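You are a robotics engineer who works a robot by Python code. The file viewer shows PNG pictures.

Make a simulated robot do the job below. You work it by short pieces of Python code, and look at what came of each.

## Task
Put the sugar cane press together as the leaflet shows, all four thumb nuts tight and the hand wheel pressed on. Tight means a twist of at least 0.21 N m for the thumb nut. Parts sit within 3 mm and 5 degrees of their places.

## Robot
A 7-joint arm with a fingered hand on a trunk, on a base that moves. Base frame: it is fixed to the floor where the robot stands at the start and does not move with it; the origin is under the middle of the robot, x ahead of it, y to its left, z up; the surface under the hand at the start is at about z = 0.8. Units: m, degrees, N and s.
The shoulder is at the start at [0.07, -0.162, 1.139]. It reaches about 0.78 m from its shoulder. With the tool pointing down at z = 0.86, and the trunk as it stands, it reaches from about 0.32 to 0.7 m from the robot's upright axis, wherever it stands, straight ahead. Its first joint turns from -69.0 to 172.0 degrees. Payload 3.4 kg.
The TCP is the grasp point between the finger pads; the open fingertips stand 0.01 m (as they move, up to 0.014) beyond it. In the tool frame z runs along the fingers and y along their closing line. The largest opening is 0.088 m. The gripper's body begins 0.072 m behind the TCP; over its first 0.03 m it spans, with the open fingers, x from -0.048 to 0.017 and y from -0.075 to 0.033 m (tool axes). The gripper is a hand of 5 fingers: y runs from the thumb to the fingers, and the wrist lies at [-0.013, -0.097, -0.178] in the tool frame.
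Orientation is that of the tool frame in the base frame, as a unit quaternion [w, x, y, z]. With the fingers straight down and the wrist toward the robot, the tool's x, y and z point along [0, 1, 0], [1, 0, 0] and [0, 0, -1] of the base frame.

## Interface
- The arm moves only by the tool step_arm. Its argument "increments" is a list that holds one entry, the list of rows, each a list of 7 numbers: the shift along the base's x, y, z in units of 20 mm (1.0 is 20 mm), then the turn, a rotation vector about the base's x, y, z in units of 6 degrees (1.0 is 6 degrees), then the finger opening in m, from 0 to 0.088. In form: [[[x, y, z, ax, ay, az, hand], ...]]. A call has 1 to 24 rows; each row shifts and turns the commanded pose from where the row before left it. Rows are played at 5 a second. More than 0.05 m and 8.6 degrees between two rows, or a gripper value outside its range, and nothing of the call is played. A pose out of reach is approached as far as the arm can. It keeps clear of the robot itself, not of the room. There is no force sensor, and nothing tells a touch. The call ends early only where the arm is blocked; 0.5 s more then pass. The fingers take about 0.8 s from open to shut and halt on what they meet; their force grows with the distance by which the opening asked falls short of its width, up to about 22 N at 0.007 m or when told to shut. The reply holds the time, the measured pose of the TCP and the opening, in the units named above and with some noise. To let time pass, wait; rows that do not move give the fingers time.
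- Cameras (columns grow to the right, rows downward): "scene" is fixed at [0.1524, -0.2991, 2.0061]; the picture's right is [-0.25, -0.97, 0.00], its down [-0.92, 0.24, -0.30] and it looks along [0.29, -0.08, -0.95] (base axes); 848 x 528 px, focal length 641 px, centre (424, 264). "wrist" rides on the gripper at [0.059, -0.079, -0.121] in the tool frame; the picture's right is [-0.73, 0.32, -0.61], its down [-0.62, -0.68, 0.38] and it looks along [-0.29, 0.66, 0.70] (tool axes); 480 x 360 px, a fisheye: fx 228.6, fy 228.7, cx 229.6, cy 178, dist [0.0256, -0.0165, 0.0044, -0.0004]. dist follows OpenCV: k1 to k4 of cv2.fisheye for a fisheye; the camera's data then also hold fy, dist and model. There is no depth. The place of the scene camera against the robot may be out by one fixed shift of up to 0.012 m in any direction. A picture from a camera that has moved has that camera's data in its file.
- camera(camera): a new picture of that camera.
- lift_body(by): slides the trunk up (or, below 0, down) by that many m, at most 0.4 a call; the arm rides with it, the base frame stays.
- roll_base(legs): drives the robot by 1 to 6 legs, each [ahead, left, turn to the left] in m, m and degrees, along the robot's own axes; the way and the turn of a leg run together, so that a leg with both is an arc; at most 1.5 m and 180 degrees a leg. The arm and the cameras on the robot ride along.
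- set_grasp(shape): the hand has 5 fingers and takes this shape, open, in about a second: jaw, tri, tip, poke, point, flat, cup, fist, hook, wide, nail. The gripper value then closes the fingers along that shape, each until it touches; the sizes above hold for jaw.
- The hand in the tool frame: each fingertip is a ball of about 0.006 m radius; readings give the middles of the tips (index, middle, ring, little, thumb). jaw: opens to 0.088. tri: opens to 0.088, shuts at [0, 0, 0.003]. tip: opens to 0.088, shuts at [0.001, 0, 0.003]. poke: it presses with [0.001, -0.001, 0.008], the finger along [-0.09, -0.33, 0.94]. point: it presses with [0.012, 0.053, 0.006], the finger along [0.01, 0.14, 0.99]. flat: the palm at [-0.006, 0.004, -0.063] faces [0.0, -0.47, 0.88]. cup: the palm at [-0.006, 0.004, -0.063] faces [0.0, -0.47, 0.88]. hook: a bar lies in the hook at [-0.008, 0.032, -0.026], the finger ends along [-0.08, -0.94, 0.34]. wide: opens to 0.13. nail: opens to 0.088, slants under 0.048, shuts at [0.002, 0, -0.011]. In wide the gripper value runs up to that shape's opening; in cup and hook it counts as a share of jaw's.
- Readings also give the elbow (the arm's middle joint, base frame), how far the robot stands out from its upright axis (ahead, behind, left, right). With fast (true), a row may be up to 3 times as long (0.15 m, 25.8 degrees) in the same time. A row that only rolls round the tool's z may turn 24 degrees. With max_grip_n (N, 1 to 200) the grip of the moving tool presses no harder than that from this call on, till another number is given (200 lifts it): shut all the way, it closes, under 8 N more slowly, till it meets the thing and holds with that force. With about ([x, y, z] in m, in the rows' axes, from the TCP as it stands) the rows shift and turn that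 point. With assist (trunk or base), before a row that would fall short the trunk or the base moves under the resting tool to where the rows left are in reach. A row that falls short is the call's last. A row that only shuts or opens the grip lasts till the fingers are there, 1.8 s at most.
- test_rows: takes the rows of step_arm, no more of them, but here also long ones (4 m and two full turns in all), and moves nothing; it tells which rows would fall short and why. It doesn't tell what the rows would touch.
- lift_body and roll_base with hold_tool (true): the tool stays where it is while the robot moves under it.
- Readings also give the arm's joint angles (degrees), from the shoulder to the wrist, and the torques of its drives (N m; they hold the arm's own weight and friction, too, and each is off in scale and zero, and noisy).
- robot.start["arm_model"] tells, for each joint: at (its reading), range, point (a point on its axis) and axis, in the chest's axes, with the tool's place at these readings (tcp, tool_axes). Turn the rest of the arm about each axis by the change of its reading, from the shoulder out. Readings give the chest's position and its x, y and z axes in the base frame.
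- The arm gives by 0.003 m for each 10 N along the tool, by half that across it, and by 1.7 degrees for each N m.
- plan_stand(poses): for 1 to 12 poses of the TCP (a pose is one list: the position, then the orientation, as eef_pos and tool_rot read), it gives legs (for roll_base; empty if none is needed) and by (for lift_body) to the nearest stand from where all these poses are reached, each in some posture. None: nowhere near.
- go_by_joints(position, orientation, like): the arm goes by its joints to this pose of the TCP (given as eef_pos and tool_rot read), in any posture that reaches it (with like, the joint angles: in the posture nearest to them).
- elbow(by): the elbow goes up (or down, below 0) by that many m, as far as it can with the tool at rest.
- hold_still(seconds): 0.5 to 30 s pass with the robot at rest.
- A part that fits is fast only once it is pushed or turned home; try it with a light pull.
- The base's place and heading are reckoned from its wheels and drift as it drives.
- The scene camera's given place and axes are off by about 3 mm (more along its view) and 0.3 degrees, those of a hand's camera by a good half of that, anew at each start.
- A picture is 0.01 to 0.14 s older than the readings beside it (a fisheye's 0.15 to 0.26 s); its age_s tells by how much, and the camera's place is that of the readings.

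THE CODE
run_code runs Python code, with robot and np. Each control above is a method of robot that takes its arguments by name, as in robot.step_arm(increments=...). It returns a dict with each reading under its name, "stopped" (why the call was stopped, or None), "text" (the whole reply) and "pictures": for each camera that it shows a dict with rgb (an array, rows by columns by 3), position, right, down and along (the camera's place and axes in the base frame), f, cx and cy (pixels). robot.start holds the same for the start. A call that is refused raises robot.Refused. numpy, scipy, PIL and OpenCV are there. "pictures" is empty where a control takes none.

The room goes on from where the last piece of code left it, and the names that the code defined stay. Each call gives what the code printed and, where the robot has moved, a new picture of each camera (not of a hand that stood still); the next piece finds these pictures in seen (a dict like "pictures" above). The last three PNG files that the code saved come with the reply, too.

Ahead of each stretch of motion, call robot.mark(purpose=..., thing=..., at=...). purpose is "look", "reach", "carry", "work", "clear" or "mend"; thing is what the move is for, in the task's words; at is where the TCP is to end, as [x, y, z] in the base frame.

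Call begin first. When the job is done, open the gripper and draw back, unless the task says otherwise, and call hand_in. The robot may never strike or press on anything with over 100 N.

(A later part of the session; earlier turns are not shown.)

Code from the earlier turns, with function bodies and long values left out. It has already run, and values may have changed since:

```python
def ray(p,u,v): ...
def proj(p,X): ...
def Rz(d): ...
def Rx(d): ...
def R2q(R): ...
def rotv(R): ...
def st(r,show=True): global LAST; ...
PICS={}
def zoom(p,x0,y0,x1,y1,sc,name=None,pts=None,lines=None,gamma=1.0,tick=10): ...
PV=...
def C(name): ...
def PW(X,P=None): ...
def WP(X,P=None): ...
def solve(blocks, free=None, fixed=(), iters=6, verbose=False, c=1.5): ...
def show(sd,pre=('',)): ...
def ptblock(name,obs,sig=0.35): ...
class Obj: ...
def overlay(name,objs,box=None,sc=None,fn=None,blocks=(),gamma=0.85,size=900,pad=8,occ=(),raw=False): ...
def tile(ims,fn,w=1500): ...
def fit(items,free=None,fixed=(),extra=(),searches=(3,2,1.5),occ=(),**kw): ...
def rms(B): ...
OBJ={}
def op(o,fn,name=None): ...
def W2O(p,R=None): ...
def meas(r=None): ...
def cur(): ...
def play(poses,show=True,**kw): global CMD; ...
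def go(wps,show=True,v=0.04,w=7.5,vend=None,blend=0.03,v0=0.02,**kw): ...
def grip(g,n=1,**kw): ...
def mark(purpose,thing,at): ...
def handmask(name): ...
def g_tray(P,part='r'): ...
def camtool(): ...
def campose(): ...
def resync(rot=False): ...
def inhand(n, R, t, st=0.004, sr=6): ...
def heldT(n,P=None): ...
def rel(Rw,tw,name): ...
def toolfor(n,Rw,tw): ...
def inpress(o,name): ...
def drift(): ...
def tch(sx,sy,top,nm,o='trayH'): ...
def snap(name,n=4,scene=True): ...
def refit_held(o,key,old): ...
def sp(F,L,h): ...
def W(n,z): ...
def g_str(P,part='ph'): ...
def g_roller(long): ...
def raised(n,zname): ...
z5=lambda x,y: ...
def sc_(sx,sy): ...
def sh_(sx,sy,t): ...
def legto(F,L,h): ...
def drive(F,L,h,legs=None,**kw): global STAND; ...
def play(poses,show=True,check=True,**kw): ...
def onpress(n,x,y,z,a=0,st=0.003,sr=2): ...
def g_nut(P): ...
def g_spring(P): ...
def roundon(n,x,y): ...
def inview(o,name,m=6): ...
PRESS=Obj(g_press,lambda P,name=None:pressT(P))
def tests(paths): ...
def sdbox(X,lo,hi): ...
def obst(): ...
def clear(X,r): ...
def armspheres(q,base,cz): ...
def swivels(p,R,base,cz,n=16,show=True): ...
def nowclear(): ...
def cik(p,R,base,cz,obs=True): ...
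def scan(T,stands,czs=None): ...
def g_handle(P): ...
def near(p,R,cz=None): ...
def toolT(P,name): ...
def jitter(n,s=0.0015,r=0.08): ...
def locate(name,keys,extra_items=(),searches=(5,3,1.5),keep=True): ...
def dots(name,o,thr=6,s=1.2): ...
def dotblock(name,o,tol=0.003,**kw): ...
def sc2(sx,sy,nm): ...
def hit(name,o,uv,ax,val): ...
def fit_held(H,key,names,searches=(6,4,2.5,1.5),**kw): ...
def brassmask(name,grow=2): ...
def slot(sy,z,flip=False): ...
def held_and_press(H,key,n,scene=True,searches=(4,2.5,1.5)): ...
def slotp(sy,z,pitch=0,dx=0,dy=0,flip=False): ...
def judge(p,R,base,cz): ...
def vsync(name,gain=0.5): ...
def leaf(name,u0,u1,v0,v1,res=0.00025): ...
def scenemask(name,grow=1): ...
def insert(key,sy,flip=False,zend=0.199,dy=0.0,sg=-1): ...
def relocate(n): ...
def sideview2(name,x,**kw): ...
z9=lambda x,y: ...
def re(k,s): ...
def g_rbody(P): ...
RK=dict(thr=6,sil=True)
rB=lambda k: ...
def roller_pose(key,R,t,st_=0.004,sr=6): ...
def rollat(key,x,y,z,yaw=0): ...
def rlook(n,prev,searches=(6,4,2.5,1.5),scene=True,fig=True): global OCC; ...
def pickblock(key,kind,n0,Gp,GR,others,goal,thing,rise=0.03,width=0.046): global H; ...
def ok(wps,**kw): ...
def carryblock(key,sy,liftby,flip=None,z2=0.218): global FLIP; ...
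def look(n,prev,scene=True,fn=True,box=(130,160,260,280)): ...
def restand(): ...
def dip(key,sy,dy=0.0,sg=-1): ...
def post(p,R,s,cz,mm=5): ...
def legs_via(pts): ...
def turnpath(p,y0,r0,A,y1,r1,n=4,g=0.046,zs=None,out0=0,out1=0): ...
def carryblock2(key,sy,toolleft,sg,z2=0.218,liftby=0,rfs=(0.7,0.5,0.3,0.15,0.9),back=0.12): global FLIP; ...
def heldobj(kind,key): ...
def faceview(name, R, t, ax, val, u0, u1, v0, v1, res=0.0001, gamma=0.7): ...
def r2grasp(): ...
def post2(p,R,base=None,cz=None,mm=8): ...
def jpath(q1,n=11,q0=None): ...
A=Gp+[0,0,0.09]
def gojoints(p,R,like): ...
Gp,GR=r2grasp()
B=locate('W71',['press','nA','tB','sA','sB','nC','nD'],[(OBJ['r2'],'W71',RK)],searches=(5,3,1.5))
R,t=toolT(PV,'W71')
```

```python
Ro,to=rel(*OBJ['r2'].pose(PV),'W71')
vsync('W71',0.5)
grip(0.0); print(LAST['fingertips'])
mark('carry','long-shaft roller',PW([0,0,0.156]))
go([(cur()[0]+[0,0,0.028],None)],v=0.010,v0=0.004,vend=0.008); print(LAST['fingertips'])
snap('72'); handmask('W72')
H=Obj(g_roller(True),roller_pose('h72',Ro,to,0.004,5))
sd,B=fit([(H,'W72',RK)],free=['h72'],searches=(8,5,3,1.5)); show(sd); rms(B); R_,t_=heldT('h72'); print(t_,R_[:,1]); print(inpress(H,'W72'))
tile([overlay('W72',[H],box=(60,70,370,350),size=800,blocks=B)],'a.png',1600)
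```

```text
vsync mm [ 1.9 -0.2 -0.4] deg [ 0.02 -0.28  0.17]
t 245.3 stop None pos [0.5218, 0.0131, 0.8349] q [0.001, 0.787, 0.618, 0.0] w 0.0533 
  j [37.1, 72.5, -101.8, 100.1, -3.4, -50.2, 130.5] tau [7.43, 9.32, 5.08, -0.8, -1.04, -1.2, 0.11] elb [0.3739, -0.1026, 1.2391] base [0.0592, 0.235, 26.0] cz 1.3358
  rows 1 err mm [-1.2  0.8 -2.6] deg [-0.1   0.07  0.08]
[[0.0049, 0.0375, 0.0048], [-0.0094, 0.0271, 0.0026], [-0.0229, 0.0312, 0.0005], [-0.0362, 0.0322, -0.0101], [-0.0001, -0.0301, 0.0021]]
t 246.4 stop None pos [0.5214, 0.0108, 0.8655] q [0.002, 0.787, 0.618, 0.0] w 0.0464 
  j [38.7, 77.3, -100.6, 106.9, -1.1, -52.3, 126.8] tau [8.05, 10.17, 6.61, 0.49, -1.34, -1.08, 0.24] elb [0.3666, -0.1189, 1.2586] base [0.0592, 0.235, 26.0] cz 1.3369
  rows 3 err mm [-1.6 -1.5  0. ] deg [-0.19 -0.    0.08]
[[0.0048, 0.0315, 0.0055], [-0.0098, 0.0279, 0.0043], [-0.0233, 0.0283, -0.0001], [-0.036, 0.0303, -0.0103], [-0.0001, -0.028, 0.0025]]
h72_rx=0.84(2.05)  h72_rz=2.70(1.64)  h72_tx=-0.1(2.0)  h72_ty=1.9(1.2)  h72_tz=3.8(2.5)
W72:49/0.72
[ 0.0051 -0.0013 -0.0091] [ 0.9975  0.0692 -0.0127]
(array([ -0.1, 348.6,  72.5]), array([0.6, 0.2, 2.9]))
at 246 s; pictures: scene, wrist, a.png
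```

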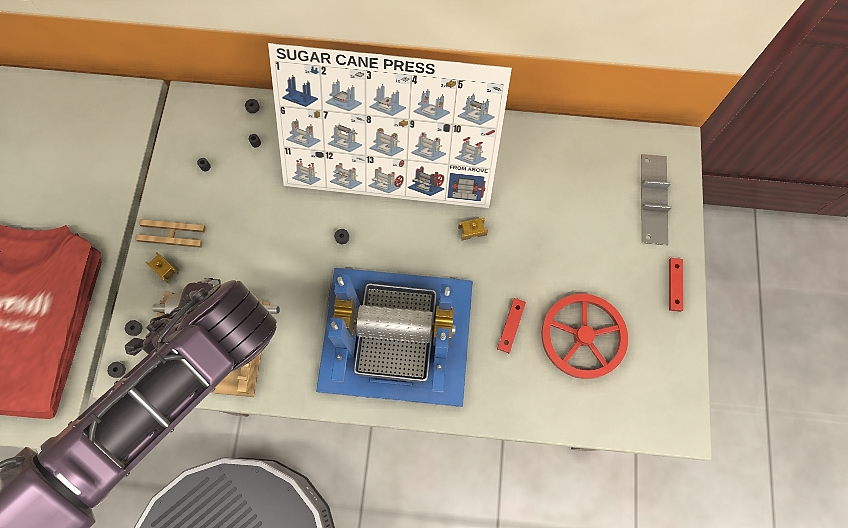

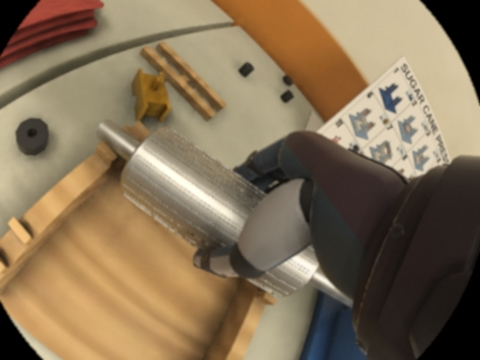

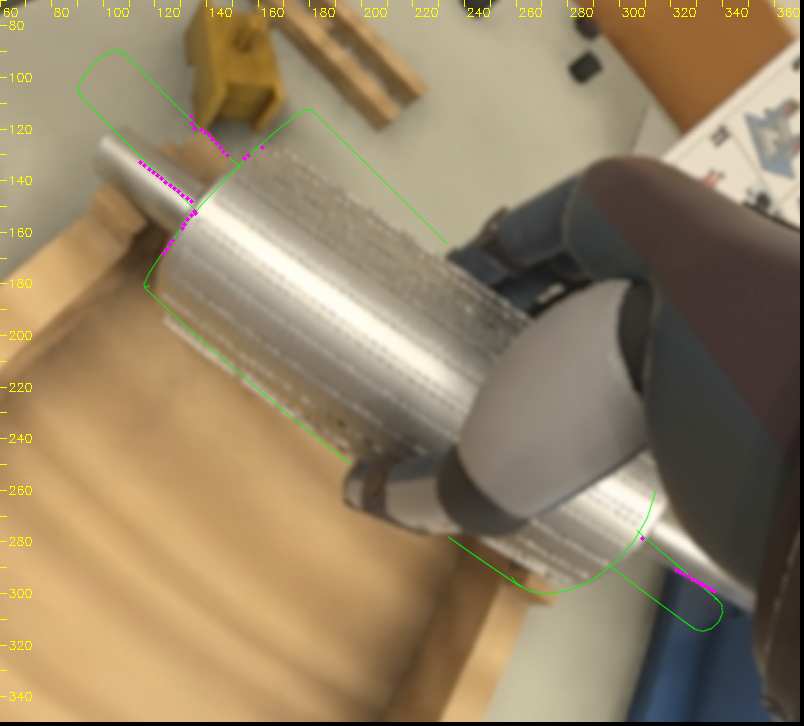

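```python
res=[]
for rx in(-14,-10,-6):
  for dz in(0,0.004):
    H=Obj(g_roller(True),roller_pose('h72',Ro@Rx(rx),to+[0,0,dz],0.004,5))
    sd,B=fit([(H,'W72',dict(thr=4,sil=True))],free=['h72'],searches=(8,5,3,1.5)); R_,t_=heldT('h72'); print(rx,dz,len(B[0].m),(t_*1e3).round(1),R_[:,1].round(3),inpress(H,'W72')); res.append((len(B[0].m),R_,t_))
_,R_,t_=max(res,key=lambda r:r[0]); H=Obj(g_roller(True),roller_pose('h72',R_,t_,0.004,5))
sd,B=fit([(H,'W72',dict(thr=4,sil=True))],free=['h72'],searches=(2,1.5)); rms(B)
tile([overlay('W72',[H],box=(60,70,370,350),size=800,blocks=B),overlay('S72',[H],size=700,pad=12)],'a.png',1600)
```

```text
-14 0 74 [ 3.7  1.4 -4.4] [0.957 0.112 0.267] (array([  2.7, 347.5,  67.8]), array([-15.6,   0.2,   0.2]))
-14 0.004 64 [ 3.7 -0.1 -2.8] [0.952 0.102 0.29 ] (array([  1.2, 347.3,  66.2]), array([-16.9,   0.2,   0.7]))
-10 0 53 [ 3.7  1.6 -6.9] [0.982 0.112 0.153] (array([  3. , 347.5,  70.3]), array([-8.9,  0.2,  0.3]))
-10 0.004 63 [ 3.9 -0.1  0.6] [0.962 0.141 0.234] (array([  1.3, 347.5,  62.8]), array([-13.6,   0. ,  -1.5]))
-6 0 67 [ 3.8  0.5 -6.3] [0.985 0.118 0.125] (array([  1.8, 347.4,  69.7]), array([-7.3,  0.2,  0. ]))
-6 0.004 62 [ 3.9  1.6 -2.3] [0.979 0.148 0.139] (array([  3. , 347.7,  65.7]), array([-8.1,  0.1, -1.7]))
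W72:76/0.42
at 246 s; pictures: a.png
```

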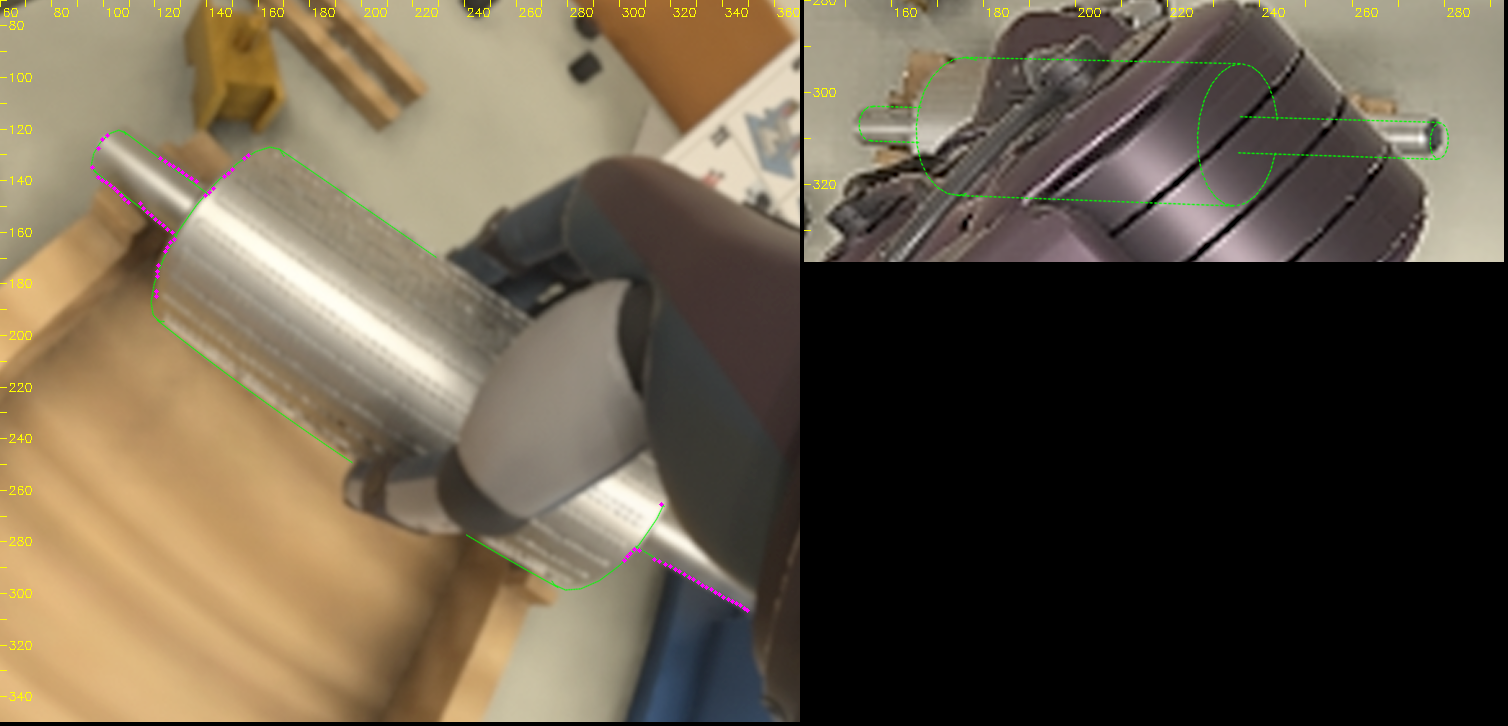

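```python
for n in (41,42,43,44,45,46,47,71,72):
    r=PICS['W%d'%n]['read']; print(n,r['time_s'],r['gripper_width'],(np.array(r['fingertips'])*1e3).round(1).tolist(),r['joint torques'])
print(open('printed.txt').read()[-300:])
```

```text
41 139.8 0.0773 [[5.0, 40.2, 5.2], [-8.9, 44.0, 3.2], [-22.9, 45.1, -0.2], [-35.9, 43.1, -14.2], [0.5, -45.1, 2.4]] [6.13, 6.54, 2.77, 1.02, -0.47, -0.47, 0.01]
42 143.4 0.0444 [[5.0, 28.1, 3.4], [-8.7, 28.2, 3.6], [-23.3, 28.7, -0.3], [-35.4, 30.8, -10.9], [0.5, -28.8, 2.2]] [6.23, 6.33, 3.13, 0.97, -0.41, -0.41, 0.03]
43 145.8 0.074 [[5.6, 42.9, 4.0], [-9.3, 43.0, 4.2], [-22.4, 43.0, 0.1], [-36.5, 42.8, -13.9], [-0.3, -42.4, 2.8]] [6.4, 5.71, 3.06, 0.47, -0.5, -0.28, 0.05]
44 148.4 0.0404 [[3.4, 27.3, 3.0], [-8.9, 25.5, 2.6], [-23.3, 24.7, -0.6], [-36.2, 23.1, -10.3], [1.7, -31.6, 2.7]] [10.4, 7.67, 5.27, 1.27, -1.16, -1.04, 0.1]
45 153.2 0.0378 [[6.6, 26.1, 3.0], [-8.9, 25.5, 2.6], [-24.3, 25.2, 0.5], [-35.2, 22.9, -10.1], [-0.5, -32.4, 3.1]] [-2.77, 7.09, 7.21, -2.36, -0.11, -0.72, 0.13]
46 156.4 0.0376 [[4.6, 26.1, 3.4], [-8.9, 25.5, 2.6], [-22.9, 25.0, 0.3], [-35.2, 22.9, -10.1], [-0.5, -32.4, 3.1]] [-3.4, -11.67, 7.93, 2.75, 0.12, 1.51, 0.14]
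47 157.2 0.0376 [[4.6, 26.1, 3.4], [-9.8, 24.8, 3.1], [-22.9, 25.0, 0.3], [-35.2, 22.9, -10.1], [1.6, -31.9, 3.3]] [-2.8, -10.34, 6.86, 1.69, 0.12, 1.07, 0.01]
71 243.4 0.0791 [[4.4, 41.3, 4.7], [-8.4, 45.2, 3.3], [-23.2, 44.7, -0.3], [-36.1, 43.1, -14.9], [-0.3, -44.7, 2.8]] [5.64, 7.87, 3.38, 0.53, -0.31, -0.26, -0.04]
72 246.4 0.0464 [[4.8, 31.5, 5.5], [-9.8, 27.9, 4.3], [-23.3, 28.3, -0.1], [-36.0, 30.3, -10.3], [-0.1, -28.0, 2.5]] [8.05, 10.17, 6.61, 0.49, -1.34, -1.08, 0.24]
at 246 s; pictures: none, as the robot has not moved
```

```python
R2,t2=OBJ['r2'].pose(PV); Gp=t2+R2@[-0.0015,0.0012,-0.0055]
mark('mend','long-shaft roller',Gp)
p,R=cur()
go([(p+[0,0,-0.027],None)],v=0.010,v0=0.006,vend=0.005)
grip(0.07)
go([(Gp,GR,0.07)],v=0.006)
snap('73'); handmask('W73')
B=locate('W73',['press','nA','tB','sA','sB','nC','nD'],searches=(5,3,1.5))
sd,B2=fit([(OBJ['r2'],'W73',dict(thr=4,sil=True)),(OBJ['r2'],'S73',dict(thr=6,sil=True,step=1.0,sel=lambda I,u:(u[:,0]<166)|(u[:,0]>270)))],free=['r2_'],searches=(4,2.5,1.5)); show(sd); rms(B2)
print(rel(*OBJ['r2'].pose(PV),'W73'))
tile([overlay('W73',[OBJ['r2']],box=(60,70,370,350),size=800,blocks=B2),overlay('S73',[OBJ['r2']],size=700,pad=12)],'a.png',1600)
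```

```text
t 247.5 stop None pos [0.5235, 0.0127, 0.842] q [0.003, 0.786, 0.619, 0.003] w 0.0458 
  j [36.4, 73.4, -100.3, 101.3, -3.5, -50.6, 129.7] tau [6.67, 8.84, 5.23, -0.05, -0.74, -0.62, 0.13] elb [0.3724, -0.1049, 1.2379] base [0.0592, 0.235, 26.0] cz 1.3376
  rows 4 err mm [0.5 0.4 3.5] deg [-0.07 -0.34  0.24]
t 248.7 stop None pos [0.5246, 0.0136, 0.8381] q [0.001, 0.787, 0.617, 0.001] w 0.0709 
  j [36.1, 72.8, -100.3, 100.4, -3.3, -50.5, 129.9] tau [4.66, 8.34, 3.13, 0.66, -0.33, -0.29, 0.0] elb [0.3711, -0.1023, 1.2368] base [0.0593, 0.235, 26.0] cz 1.3365
  rows 1 err mm [ 1.6  1.3 -0.4] deg [-0.03 -0.02 -0.01]
t 249.3 stop None pos [0.5231, 0.0173, 0.8374] q [0.001, 0.787, 0.617, 0.001] w 0.071 
  j [36.1, 72.3, -100.1, 100.7, -3.1, -51.2, 129.7] tau [5.44, 7.79, 3.12, 0.57, -0.35, -0.31, -0.05] elb [0.3769, -0.1003, 1.2352] base [0.0592, 0.235, 26.0] cz 1.3365
  rows 1 err mm [ 0.8 -0.   0.2] deg [-0.02 -0.16  0.07]
W73tx=-0.1(0.2)  W73ty=-0.7(0.2)  W73tz=1.2(0.2)
  rot [-0.09  0.06 -0.04] W73:52/0.44 W73:237/0.58 W73:46/0.34 W73:41/0.43 W73:80/0.59
r2_a=-20.42(0.09)  r2_x=518.9(0.2)  r2_y=19.0(0.1)
W73:98/1.04 S73:81/1.57
(array([[-0.121 ,  0.9927,  0.002 ],
       [ 0.9926,  0.121 ,  0.0038],
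       [ 0.0035,  0.0024, -1.    ]]), array([-0.0008,  0.0019, -0.0049]))
at 249 s; pictures: scene, wrist, a.png
```

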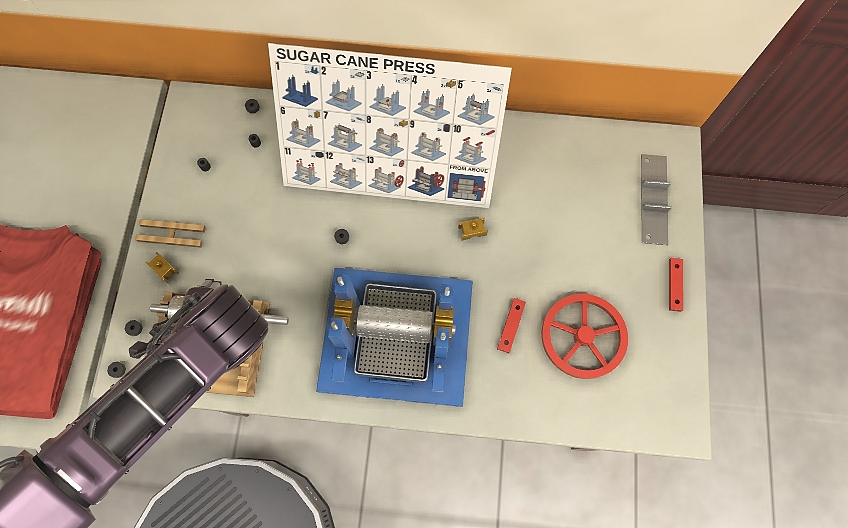

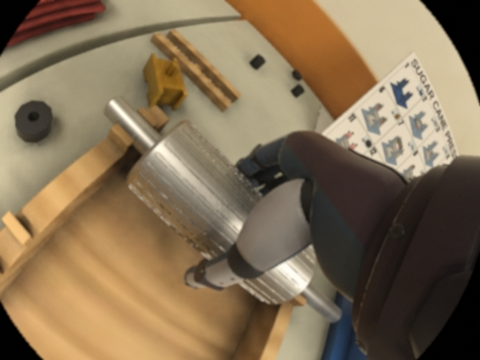

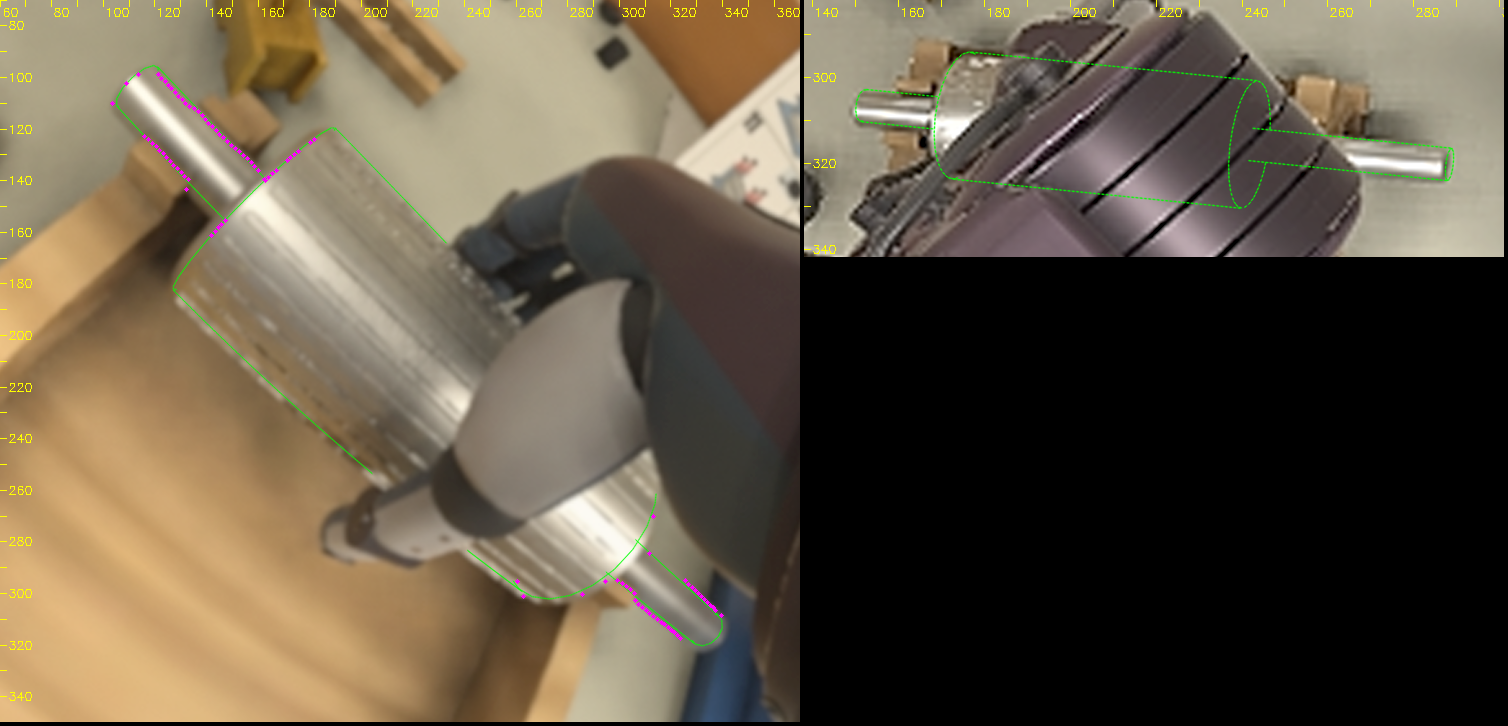

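```python
Ro,to=rel(*OBJ['r2'].pose(PV),'W73')
mark('reach','long-shaft roller',Gp)
grip(0.0); print(LAST['fingertips'])
if LAST['gripper_width']>0.043:
    grip(0.0,n=3); print(LAST['fingertips'])
```

```text
t 250.8 stop None pos [0.5236, 0.0172, 0.837] q [0.001, 0.787, 0.617, 0.001] w 0.0453 
  j [36.1, 72.3, -100.2, 100.6, -3.1, -51.2, 129.6] tau [4.73, 7.8, 3.08, 0.8, -0.48, -0.35, 0.1] elb [0.3769, -0.1003, 1.2352] base [0.0592, 0.235, 26.0] cz 1.3364
  rows 1 err mm [ 1.3 -0.1 -0.2] deg [-0.02 -0.16  0.07]
[[0.0048, 0.0298, 0.0027], [-0.0101, 0.027, 0.0027], [-0.0232, 0.0271, -0.0004], [-0.0365, 0.0248, -0.0101], [0.0009, -0.031, 0.0031]]
t 252.1 stop None pos [0.5243, 0.0158, 0.8359] q [0.002, 0.786, 0.618, 0.0] w 0.04 
  j [36.0, 72.2, -100.2, 100.6, -3.3, -51.2, 129.7] tau [7.03, 9.26, 4.85, 1.67, -0.58, -0.6, 0.12] elb [0.3769, -0.1003, 1.2352] base [0.0592, 0.235, 26.0] cz 1.3363
  rows 3 err mm [ 2.  -1.5 -1.3] deg [-0.18 -0.14  0.23]
[[0.0054, 0.027, 0.003], [-0.0096, 0.0255, 0.0037], [-0.0231, 0.0264, 0.0004], [-0.0351, 0.0249, -0.01], [0.0002, -0.0289, 0.0025]]
at 252 s; pictures: scene, wrist
```

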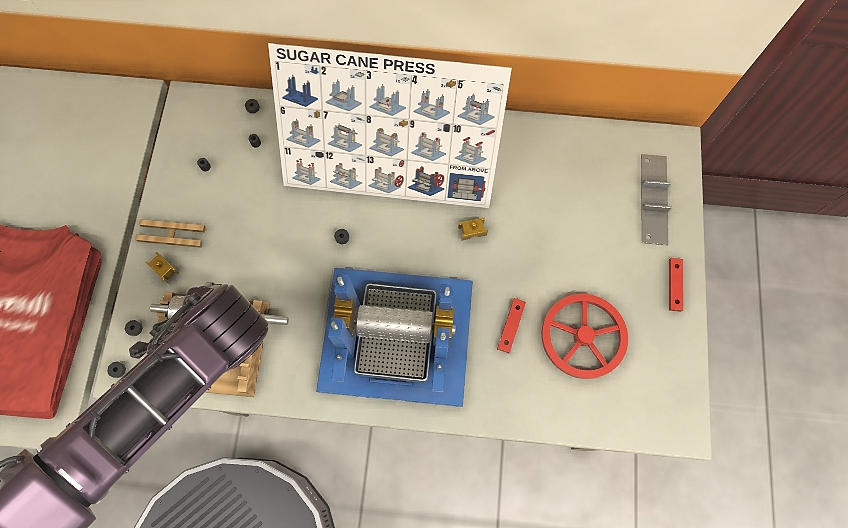

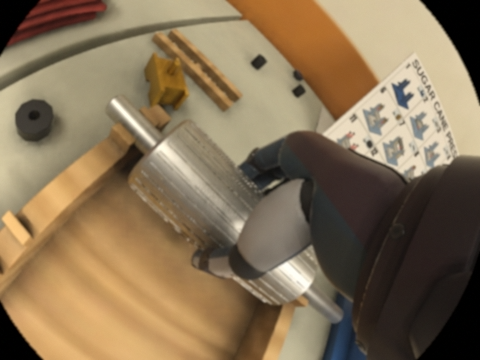

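```python
mark('carry','long-shaft roller',PW([0,0,0.156]))
go([(cur()[0]+[0,0,0.028],None)],v=0.010,v0=0.004,vend=0.008); print(LAST['fingertips'])
snap('74'); handmask('W74')
H=Obj(g_roller(True),roller_pose('h74',Ro,to+[0,-0.002,0],0.004,5))
sd,B=fit([(H,'W74',dict(thr=4,sil=True))],free=['h74'],searches=(8,5,3,1.5)); show(sd); rms(B); R_,t_=heldT('h74'); print(t_,R_[:,1]); print(inpress(H,'W74'))
tile([overlay('W74',[H],box=(60,70,370,350),size=800,blocks=B),overlay('S74',[H],size=700,pad=12)],'a.png',1600)
```

```text
t 253.1 stop None pos [0.5233, 0.0185, 0.8674] q [-0.001, 0.788, 0.615, 0.001] w 0.0382 
  j [37.9, 76.8, -98.8, 107.6, 0.0, -53.4, 125.9] tau [8.22, 10.32, 6.33, 1.32, -1.15, -0.92, 0.01] elb [0.3698, -0.1134, 1.2571] base [0.0592, 0.235, 26.0] cz 1.3371
  rows 3 err mm [1.  1.2 2.2] deg [ 0.16 -0.02 -0.18]
[[0.0054, 0.027, 0.003], [-0.0093, 0.0262, 0.0046], [-0.0231, 0.027, 0.0], [-0.0355, 0.0233, -0.0095], [0.0017, -0.0295, 0.002]]
h74_rx=5.42(0.99)  h74_rz=2.34(0.76)  h74_tx=-1.2(0.9)  h74_ty=1.4(0.4)  h74_tz=3.9(1.1)
W74:47/0.48
[ 0.0007 -0.0011 -0.0088] [ 0.9925  0.0802 -0.0922]
(array([ -0.9, 351.2,  74.7]), array([5.4, 0.3, 1.9]))
at 253 s; pictures: scene, wrist, a.png
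```

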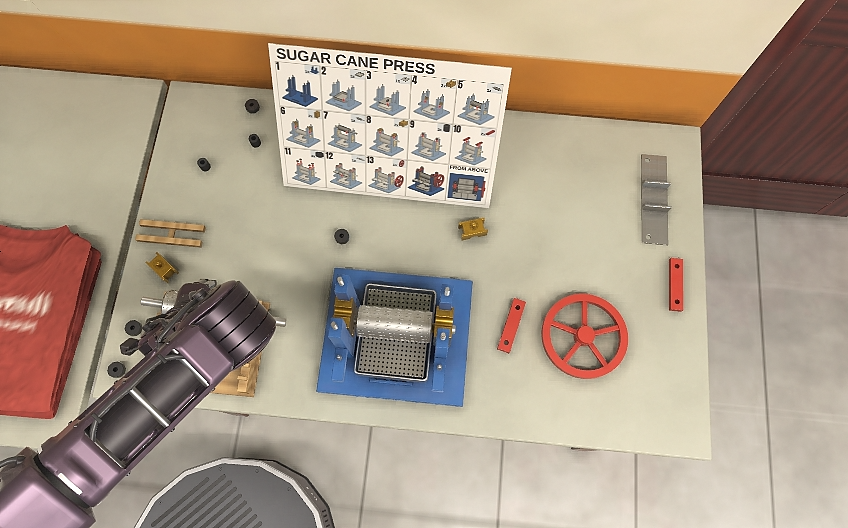

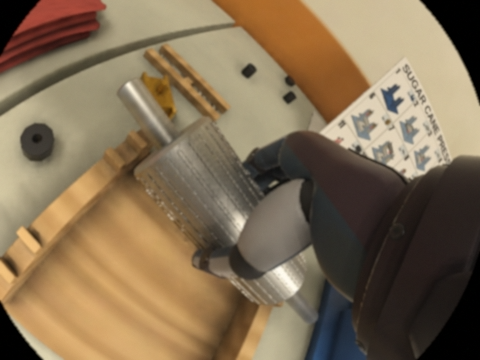

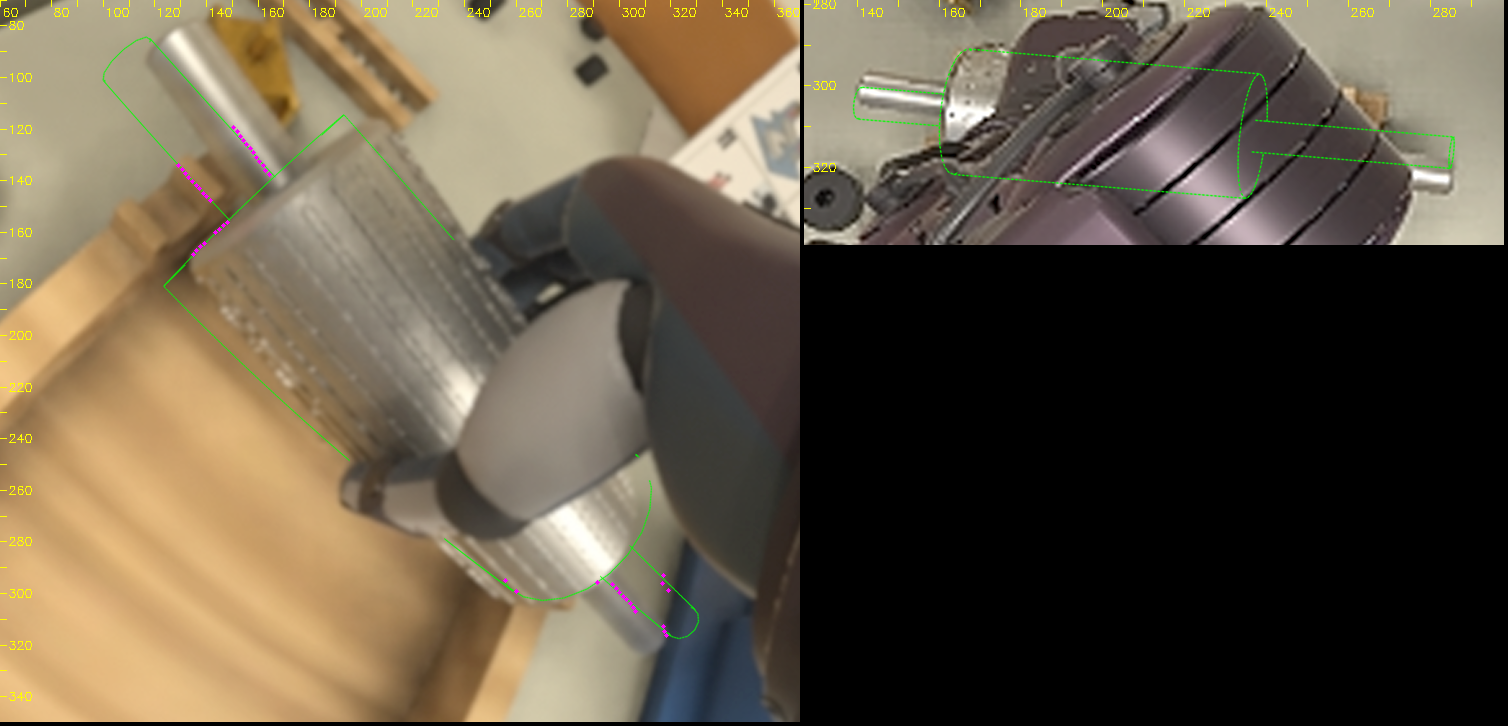

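```python
def rollerfit(n,Ro,to,rxs=(0,),rzs=(0,),pts=None,searches=(6,4,2.5,1.5)):
    global H
    res=[]
    for rx in rxs:
      for rz_ in rzs:
        H=Obj(g_roller(True),roller_pose('h'+n,Ro@Rx(rx)@Rz(rz_),to,0.003,5))
        sd,B=fit([(H,'W'+n,dict(thr=4,sil=True))],free=['h'+n],searches=searches); R_,t_=heldT('h'+n); res.append((len(B[0].m),R_,t_)); print(rx,rz_,len(B[0].m),(t_*1e3).round(1),R_[:,1].round(3),*inpress(H,'W'+n))
    _,R_,t_=max(res,key=lambda r:r[0]); H=Obj(g_roller(True),roller_pose('h'+n,R_,t_,0.003,5))
    sd,B=fit([(H,'W'+n,dict(thr=4,sil=True))],free=['h'+n],searches=(2,1.5)); rms(B); return B
B=rollerfit('74',Ro,to+[0,-0.001,0],rxs=(6,10,14),rzs=(-4,0))
tile([overlay('W74',[H],box=(60,70,370,350),size=800,blocks=B),overlay('S74',[H],size=700,pad=12)],'a.png',1600)
```

```text
6 -4 96 [-0.6 -1.1 -4.6] [ 0.98   0.166 -0.106] [ -0.8 349.9  70.5] [ 6.3  0.4 -3.1]
6 0 70 [-0.9  1.6 -5.5] [ 0.987  0.147 -0.065] [  1.9 349.9  71.4] [ 3.9  0.4 -2. ]
10 -4 84 [-1.   1.7 -6.8] [ 0.974  0.176 -0.14 ] [  2.1 349.9  72.7] [ 8.2  0.6 -3.7]
10 0 94 [-0.3  0.3 -2.9] [ 0.98   0.157 -0.119] [  0.6 350.4  68.8] [ 7.   0.5 -2.5]
14 -4 69 [-2.6  2.  -3.1] [ 0.948  0.174 -0.267] [  2.5 348.3  69. ] [15.7  0.6 -3.8]
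14 0 114 [-2.7 -0.2 -6. ] [ 0.954  0.041 -0.298] [  0.4 347.9  71.9] [17.5 -0.3  3.8]
W74:113/0.60
at 253 s; pictures: a.png
```

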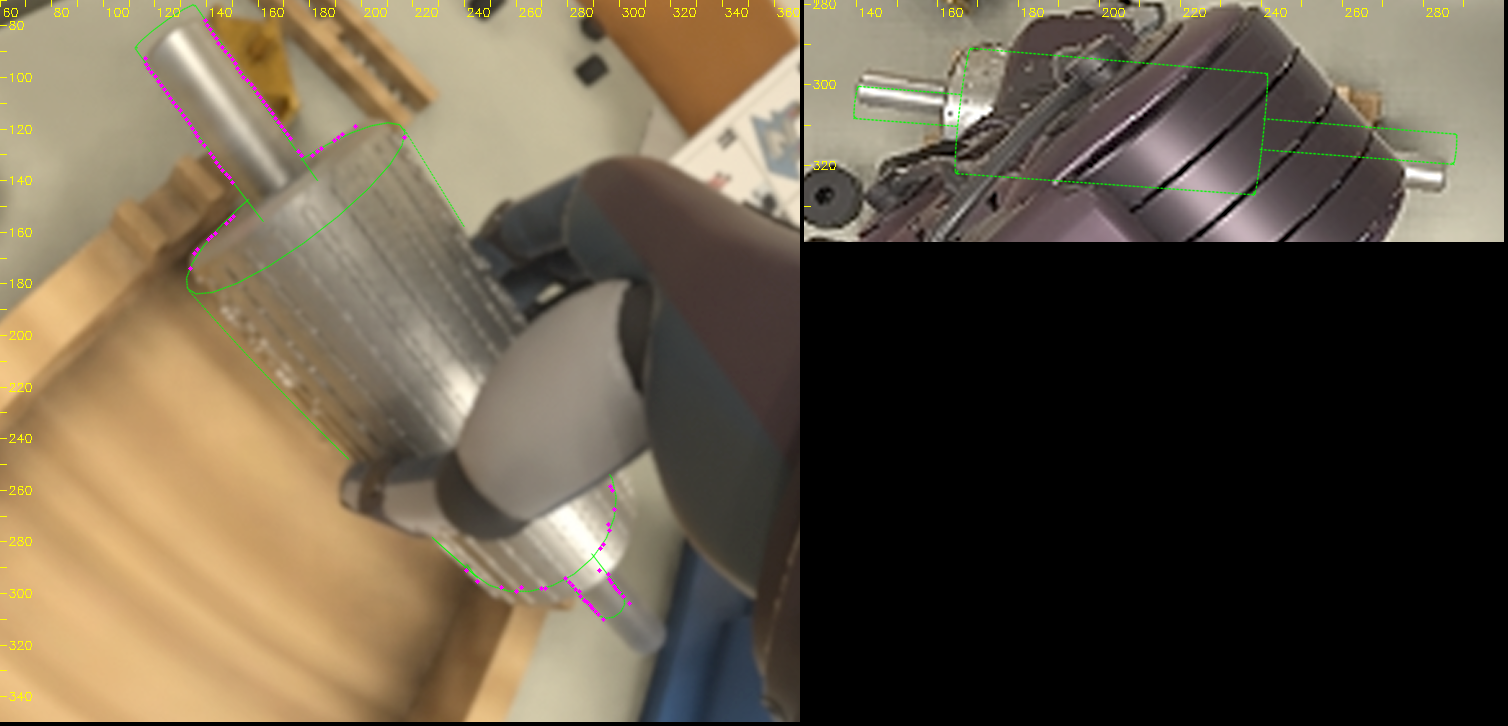

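```python
tile([zoom(PICS['W74'],105,70,165,130,6),zoom(PICS['W74'],275,280,335,340,6),zoom(PICS['S74'],135,288,165,318,12),zoom(PICS['S74'],262,306,292,336,12)],'a.png',1600)
```

```text
at 253 s; pictures: a.png
```

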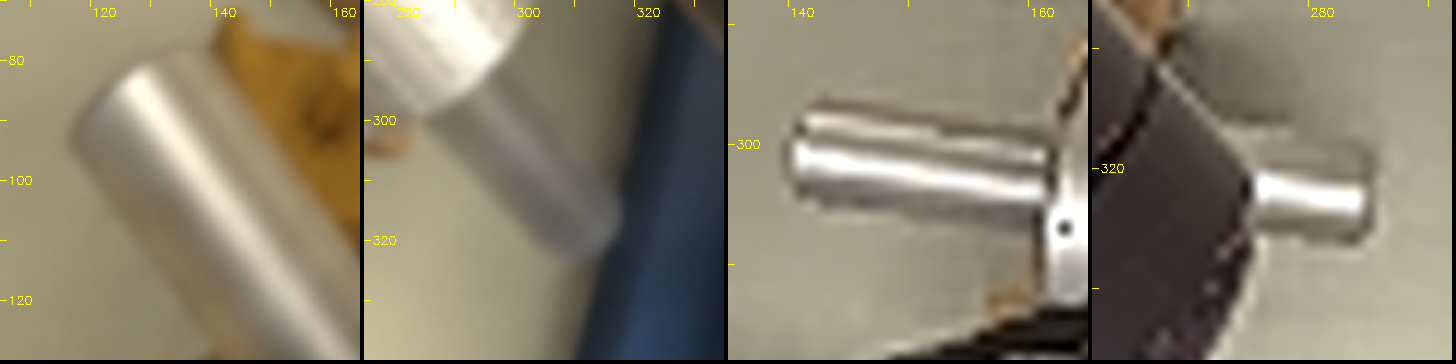

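```python
def tri2(obs):
    A=np.zeros((3,3)); b=np.zeros(3)
    for n,u in obs:
        c=C(n); d=ray(c,*u); d=d/np.linalg.norm(d); M=np.eye(3)-np.outer(d,d); A+=M; b+=M@c['position']
    X=np.linalg.solve(A,b); return X,[np.round(proj(C(n),X)-np.array(u),1).tolist() for n,u in obs]
XL,e1=tri2([('W74',(128,86)),('S74',(140.5,300.3))]); XR,e2=tri2([('W74',(311,318)),('S74',(284.8,322.3))])
print(WP(XL)*1e3,e1,WP(XR)*1e3,e2,np.linalg.norm(XL-XR))
d=(XL-XR)/np.linalg.norm(XL-XR); c0=(XL-d*PV['ro_s']+XR+d*PV['ro_sl'])/2
xa=np.cross(d,[0,0,1]); xa/=np.linalg.norm(xa); Rw=np.c_[xa,d,np.cross(xa,d)]
B=rollerfit('74',*rel(Rw,c0,'W74'),searches=(3,2,1.5))
tile([overlay('W74',[H],box=(60,70,370,350),size=800,blocks=B),overlay('S74',[H],size=700,pad=12)],'a.png',1600)
```

```text
[  0.0053 451.3776  96.2784] [[-1.6, -2.7], [1.1, 0.1]] [ -4.55   203.5539  47.6893] [[-0.1, 0.2], [-0.0, -0.1]] 0.252583113132466
0 0 94 [ -2.4  -4.8 -12.4] [ 0.966  0.08  -0.246] [ -4.2 347.7  78.3] [14.4 -0.4  1.7]
W74:96/0.34
at 253 s; pictures: a.png
```

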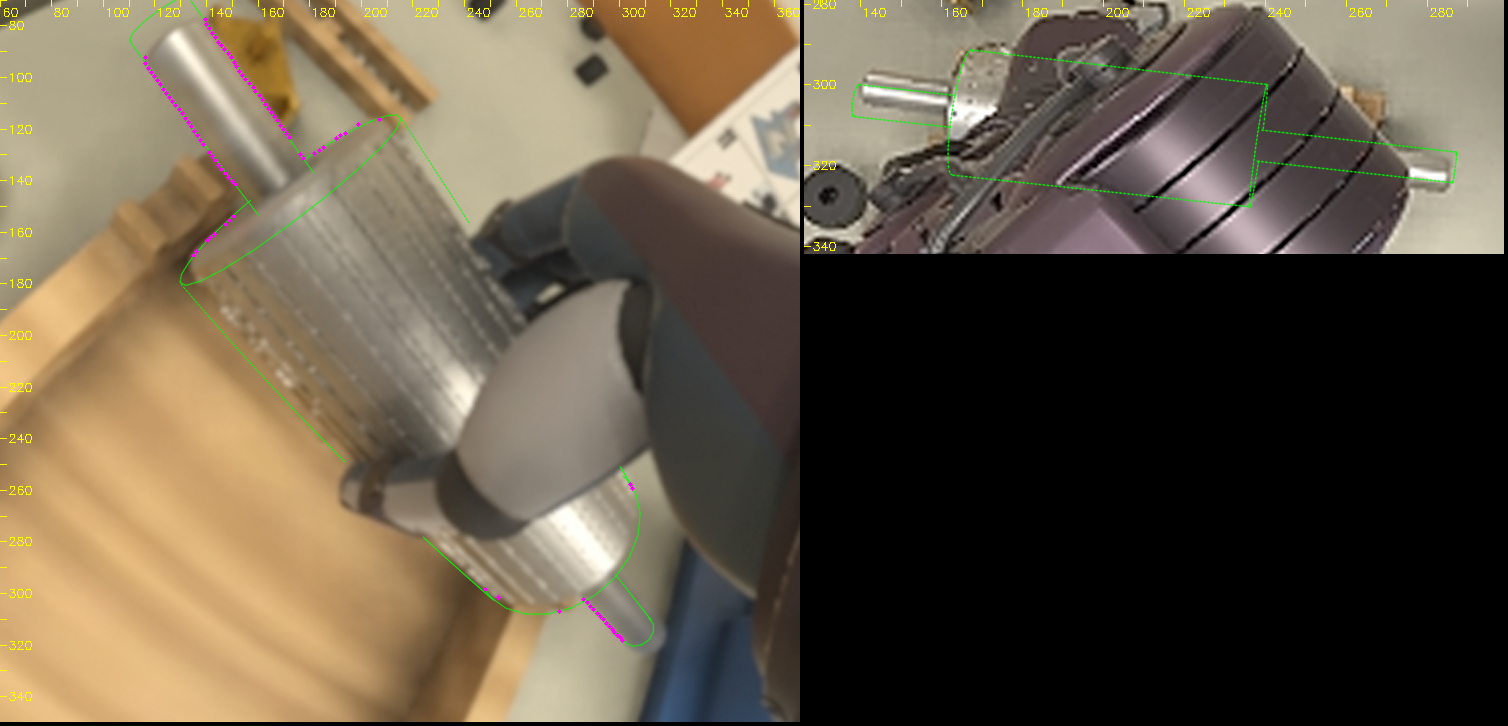

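```python
snap('75'); handmask('W75'); print(PICS['W75']['read']['gripper_width'],PICS['W75']['read']['fingertips'])
tile([zoom(PICS['W75'],60,50,370,350,2.4),zoom(PICS['S75'],125,280,300,345,4),zoom(PICS['S75'],135,288,165,318,12),zoom(PICS['S75'],262,306,292,336,12)],'a.png',1500)
```

```text
0.0382 [[0.0054, 0.027, 0.003], [-0.0093, 0.0262, 0.0046], [-0.0231, 0.027, 0.0], [-0.0355, 0.0233, -0.0095], [0.0017, -0.0295, 0.002]]
at 253 s; pictures: a.png
```

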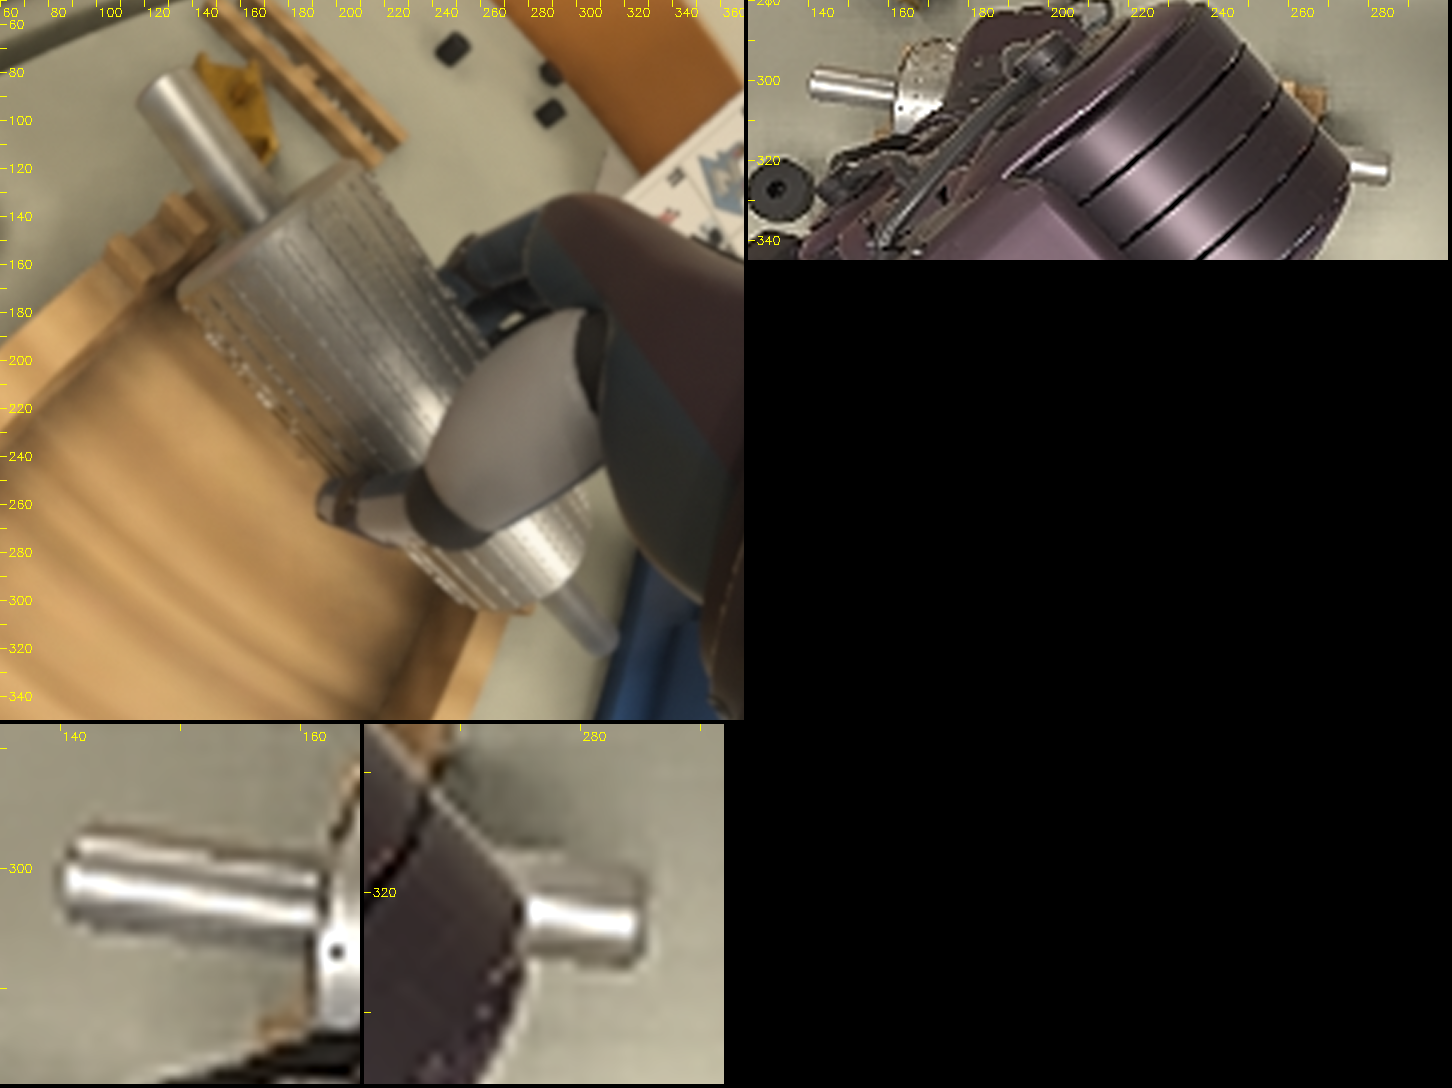

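```python
H=Obj(g_roller(True),roller_pose('h75',*rel(Rw,c0,'W74'),0.004,5))
locate('W75',['press','nA','sA','sB','nC','nD'],searches=(5,3,1.5))
pb=[ptblock('S75',[(op(H,lambda P:[0,P['ro_s'],0],'W75'),(140.5,300.3)),(op(H,lambda P:[0,-P['ro_sl'],0],'W75'),(284.8,322.3))],0.4),ptblock('W75',[(op(H,lambda P:[0,-P['ro_sl'],0],'W75'),(311,318))],0.7)]
sd=solve(pb,free=['h75']); 
sd,B=fit([(H,'W75',dict(thr=3,sil=True))],free=['h75'],extra=pb,searches=(4,2.5,1.5)); show(sd); rms(B); R_,t_=heldT('h75'); print(t_,R_[:,1]); print(inpress(H,'W75')); print([f(PV).round(1) for f in pb])
tile([overlay('W75',[H],box=(60,50,370,350),size=800,blocks=B),overlay('S75',[H],size=700,pad=12)],'a.png',1600)
```

```text
W75tx=-0.6(0.2)  W75ty=2.6(0.4)  W75tz=-4.2(0.4)
  rot [-0.02 -0.03 -0.01] W75:33/0.45 W75:46/0.36 W75:42/0.33 W75:82/0.62
h75_rx=-0.26(0.27)  h75_rz=-0.36(0.22)  h75_tx=2.0(0.4)  h75_ty=0.3(0.2)  h75_tz=-1.8(0.4)
W75:78/0.50
[-0.0011 -0.0002 -0.0085] [ 0.9733  0.1354 -0.1853]
(array([ -1.2, 351.6,  70.3]), array([10.8, -0.1, -1.4]))
[array([-0.1, -0.1,  0.6,  1.6]), array([-0.4, -0.1])]
at 253 s; pictures: a.png
```

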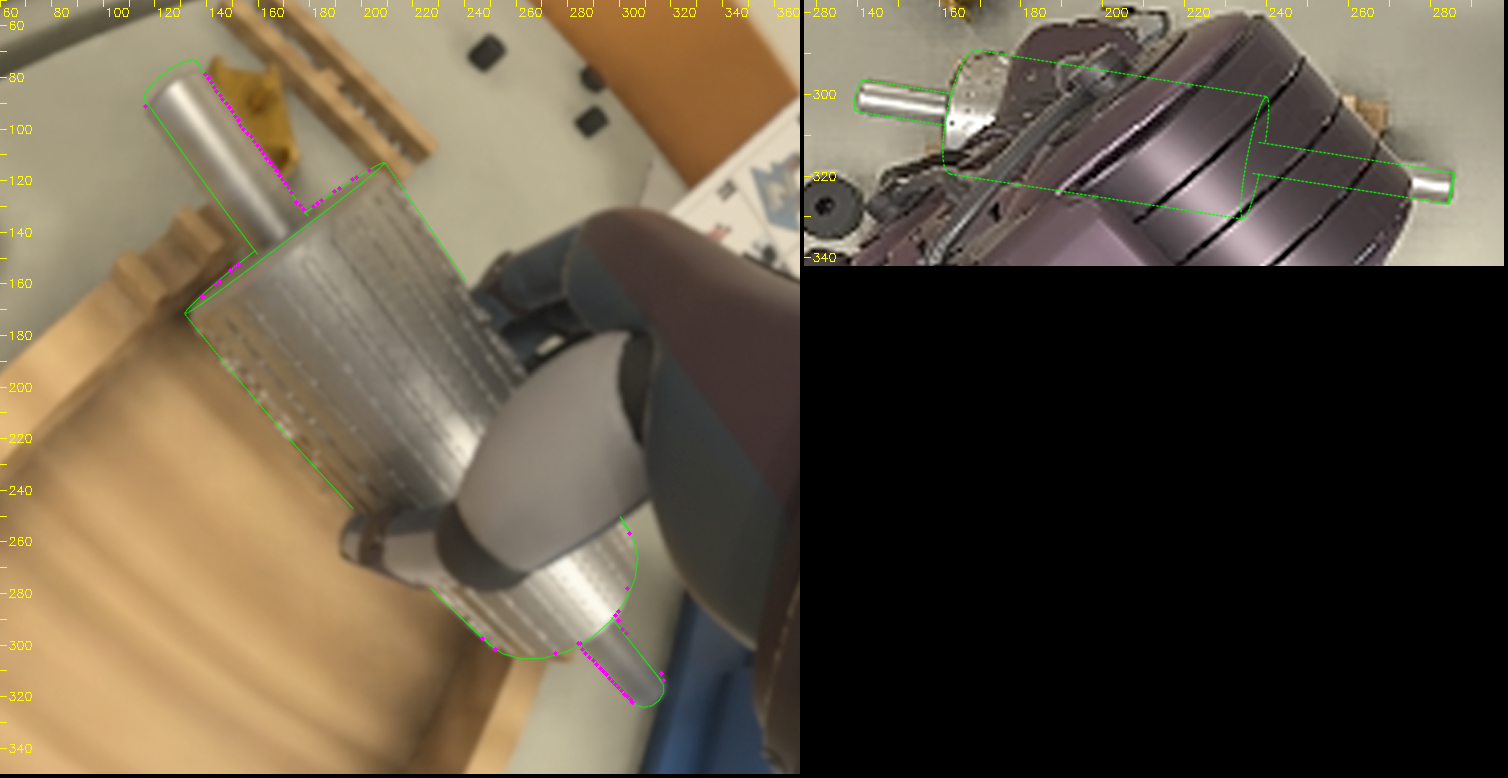

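```python
wps=[rollat('h75',0,0.345,0.13),rollat('h75',0,0.31,0.235),rollat('h75',0,0.23,0.287),rollat('h75',0,0.03,0.287),rollat('h75',0,0,0.268)]
print(ok(wps+[rollat('h75',0,0,0.161)],v=0.03,w=4)); print([near(*w_)[:3] for w_ in wps[:3]])
good,_=ok(wps+[rollat('h75',0,0,0.161)],v=0.03,w=4)
if good:
    go(wps,v=0.028,w=3,v0=0.008,vend=0.008,blend=0.025); print(LAST['fingertips'],nowclear())
    snap('76'); handmask('W76')
    H=Obj(g_roller(True),roller_pose('h76',*heldT('h75'),0.003,3)); OCC=[H,OBJ['trayP'],OBJ['r1P'],OBJ['mLP'],OBJ['mRP']]
    sd,B=fit([(H,'W76',dict(thr=3,sil=True))],free=['h76'],searches=(5,3,1.5),occ=[PRESS]); show(sd); rms(B)
    locate('W76',['press'],searches=(6,4,2.5,1.5)); print('IN PRESS',*inpress(H,'W76'))
    tile([overlay('W76',[H,PRESS],size=800,box=(60,50,370,350),blocks=B),overlay('S76',[H,PRESS],size=700)],'a.png',1600)
```

```text
(True, 'every row is in reach')
[(array([  52.,   82., -104.,  118.,   14.,  -65.,  108.]), 15, array([202., 181., 151.])), (array([ 35., 101., -76., 133.,  26., -64.,  97.]), 11, array([212., 212., 210.])), (array([ 35., 121., -80., 133.,  28., -44.,  94.]), 10, array([178., 178., 178.]))]
t 258.3 stop None pos [0.3998, -0.3148, 1.059] q [0.045, 0.777, 0.623, -0.08] w 0.0384 
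  j [50.3, 128.5, -113.2, 96.2, 36.2, 0.7, 66.5] tau [-3.84, 12.15, 6.77, -4.0, -0.06, 0.11, 0.01] elb [0.1769, -0.1681, 1.4448] base [0.0592, 0.235, 26.0] cz 1.3406
  rows 21 err mm [-0.3 -2.3 -2.1] deg [ 0.22  0.14 -0.02]
[[0.0054, 0.027, 0.003], [-0.0099, 0.0264, 0.0036], [-0.0231, 0.0257, -0.0003], [-0.0348, 0.0245, -0.0101], [0.0008, -0.0301, 0.0025]] 126
h76_rx=-1.75(0.23)  h76_rz=-1.03(0.19)  h76_tx=1.2(0.4)  h76_ty=1.1(0.1)  h76_tz=0.5(0.5)
W76:125/0.75
W76tx=0.7(0.3)  W76ty=1.7(0.2)  W76tz=-0.6(0.2)
  rot [-0.03  0.04  0.04] W76:545/0.31
IN PRESS [  1.4   0.1 265.9] [-1.6  0.2 -1. ]
at 258 s; pictures: scene, wrist, a.png
```

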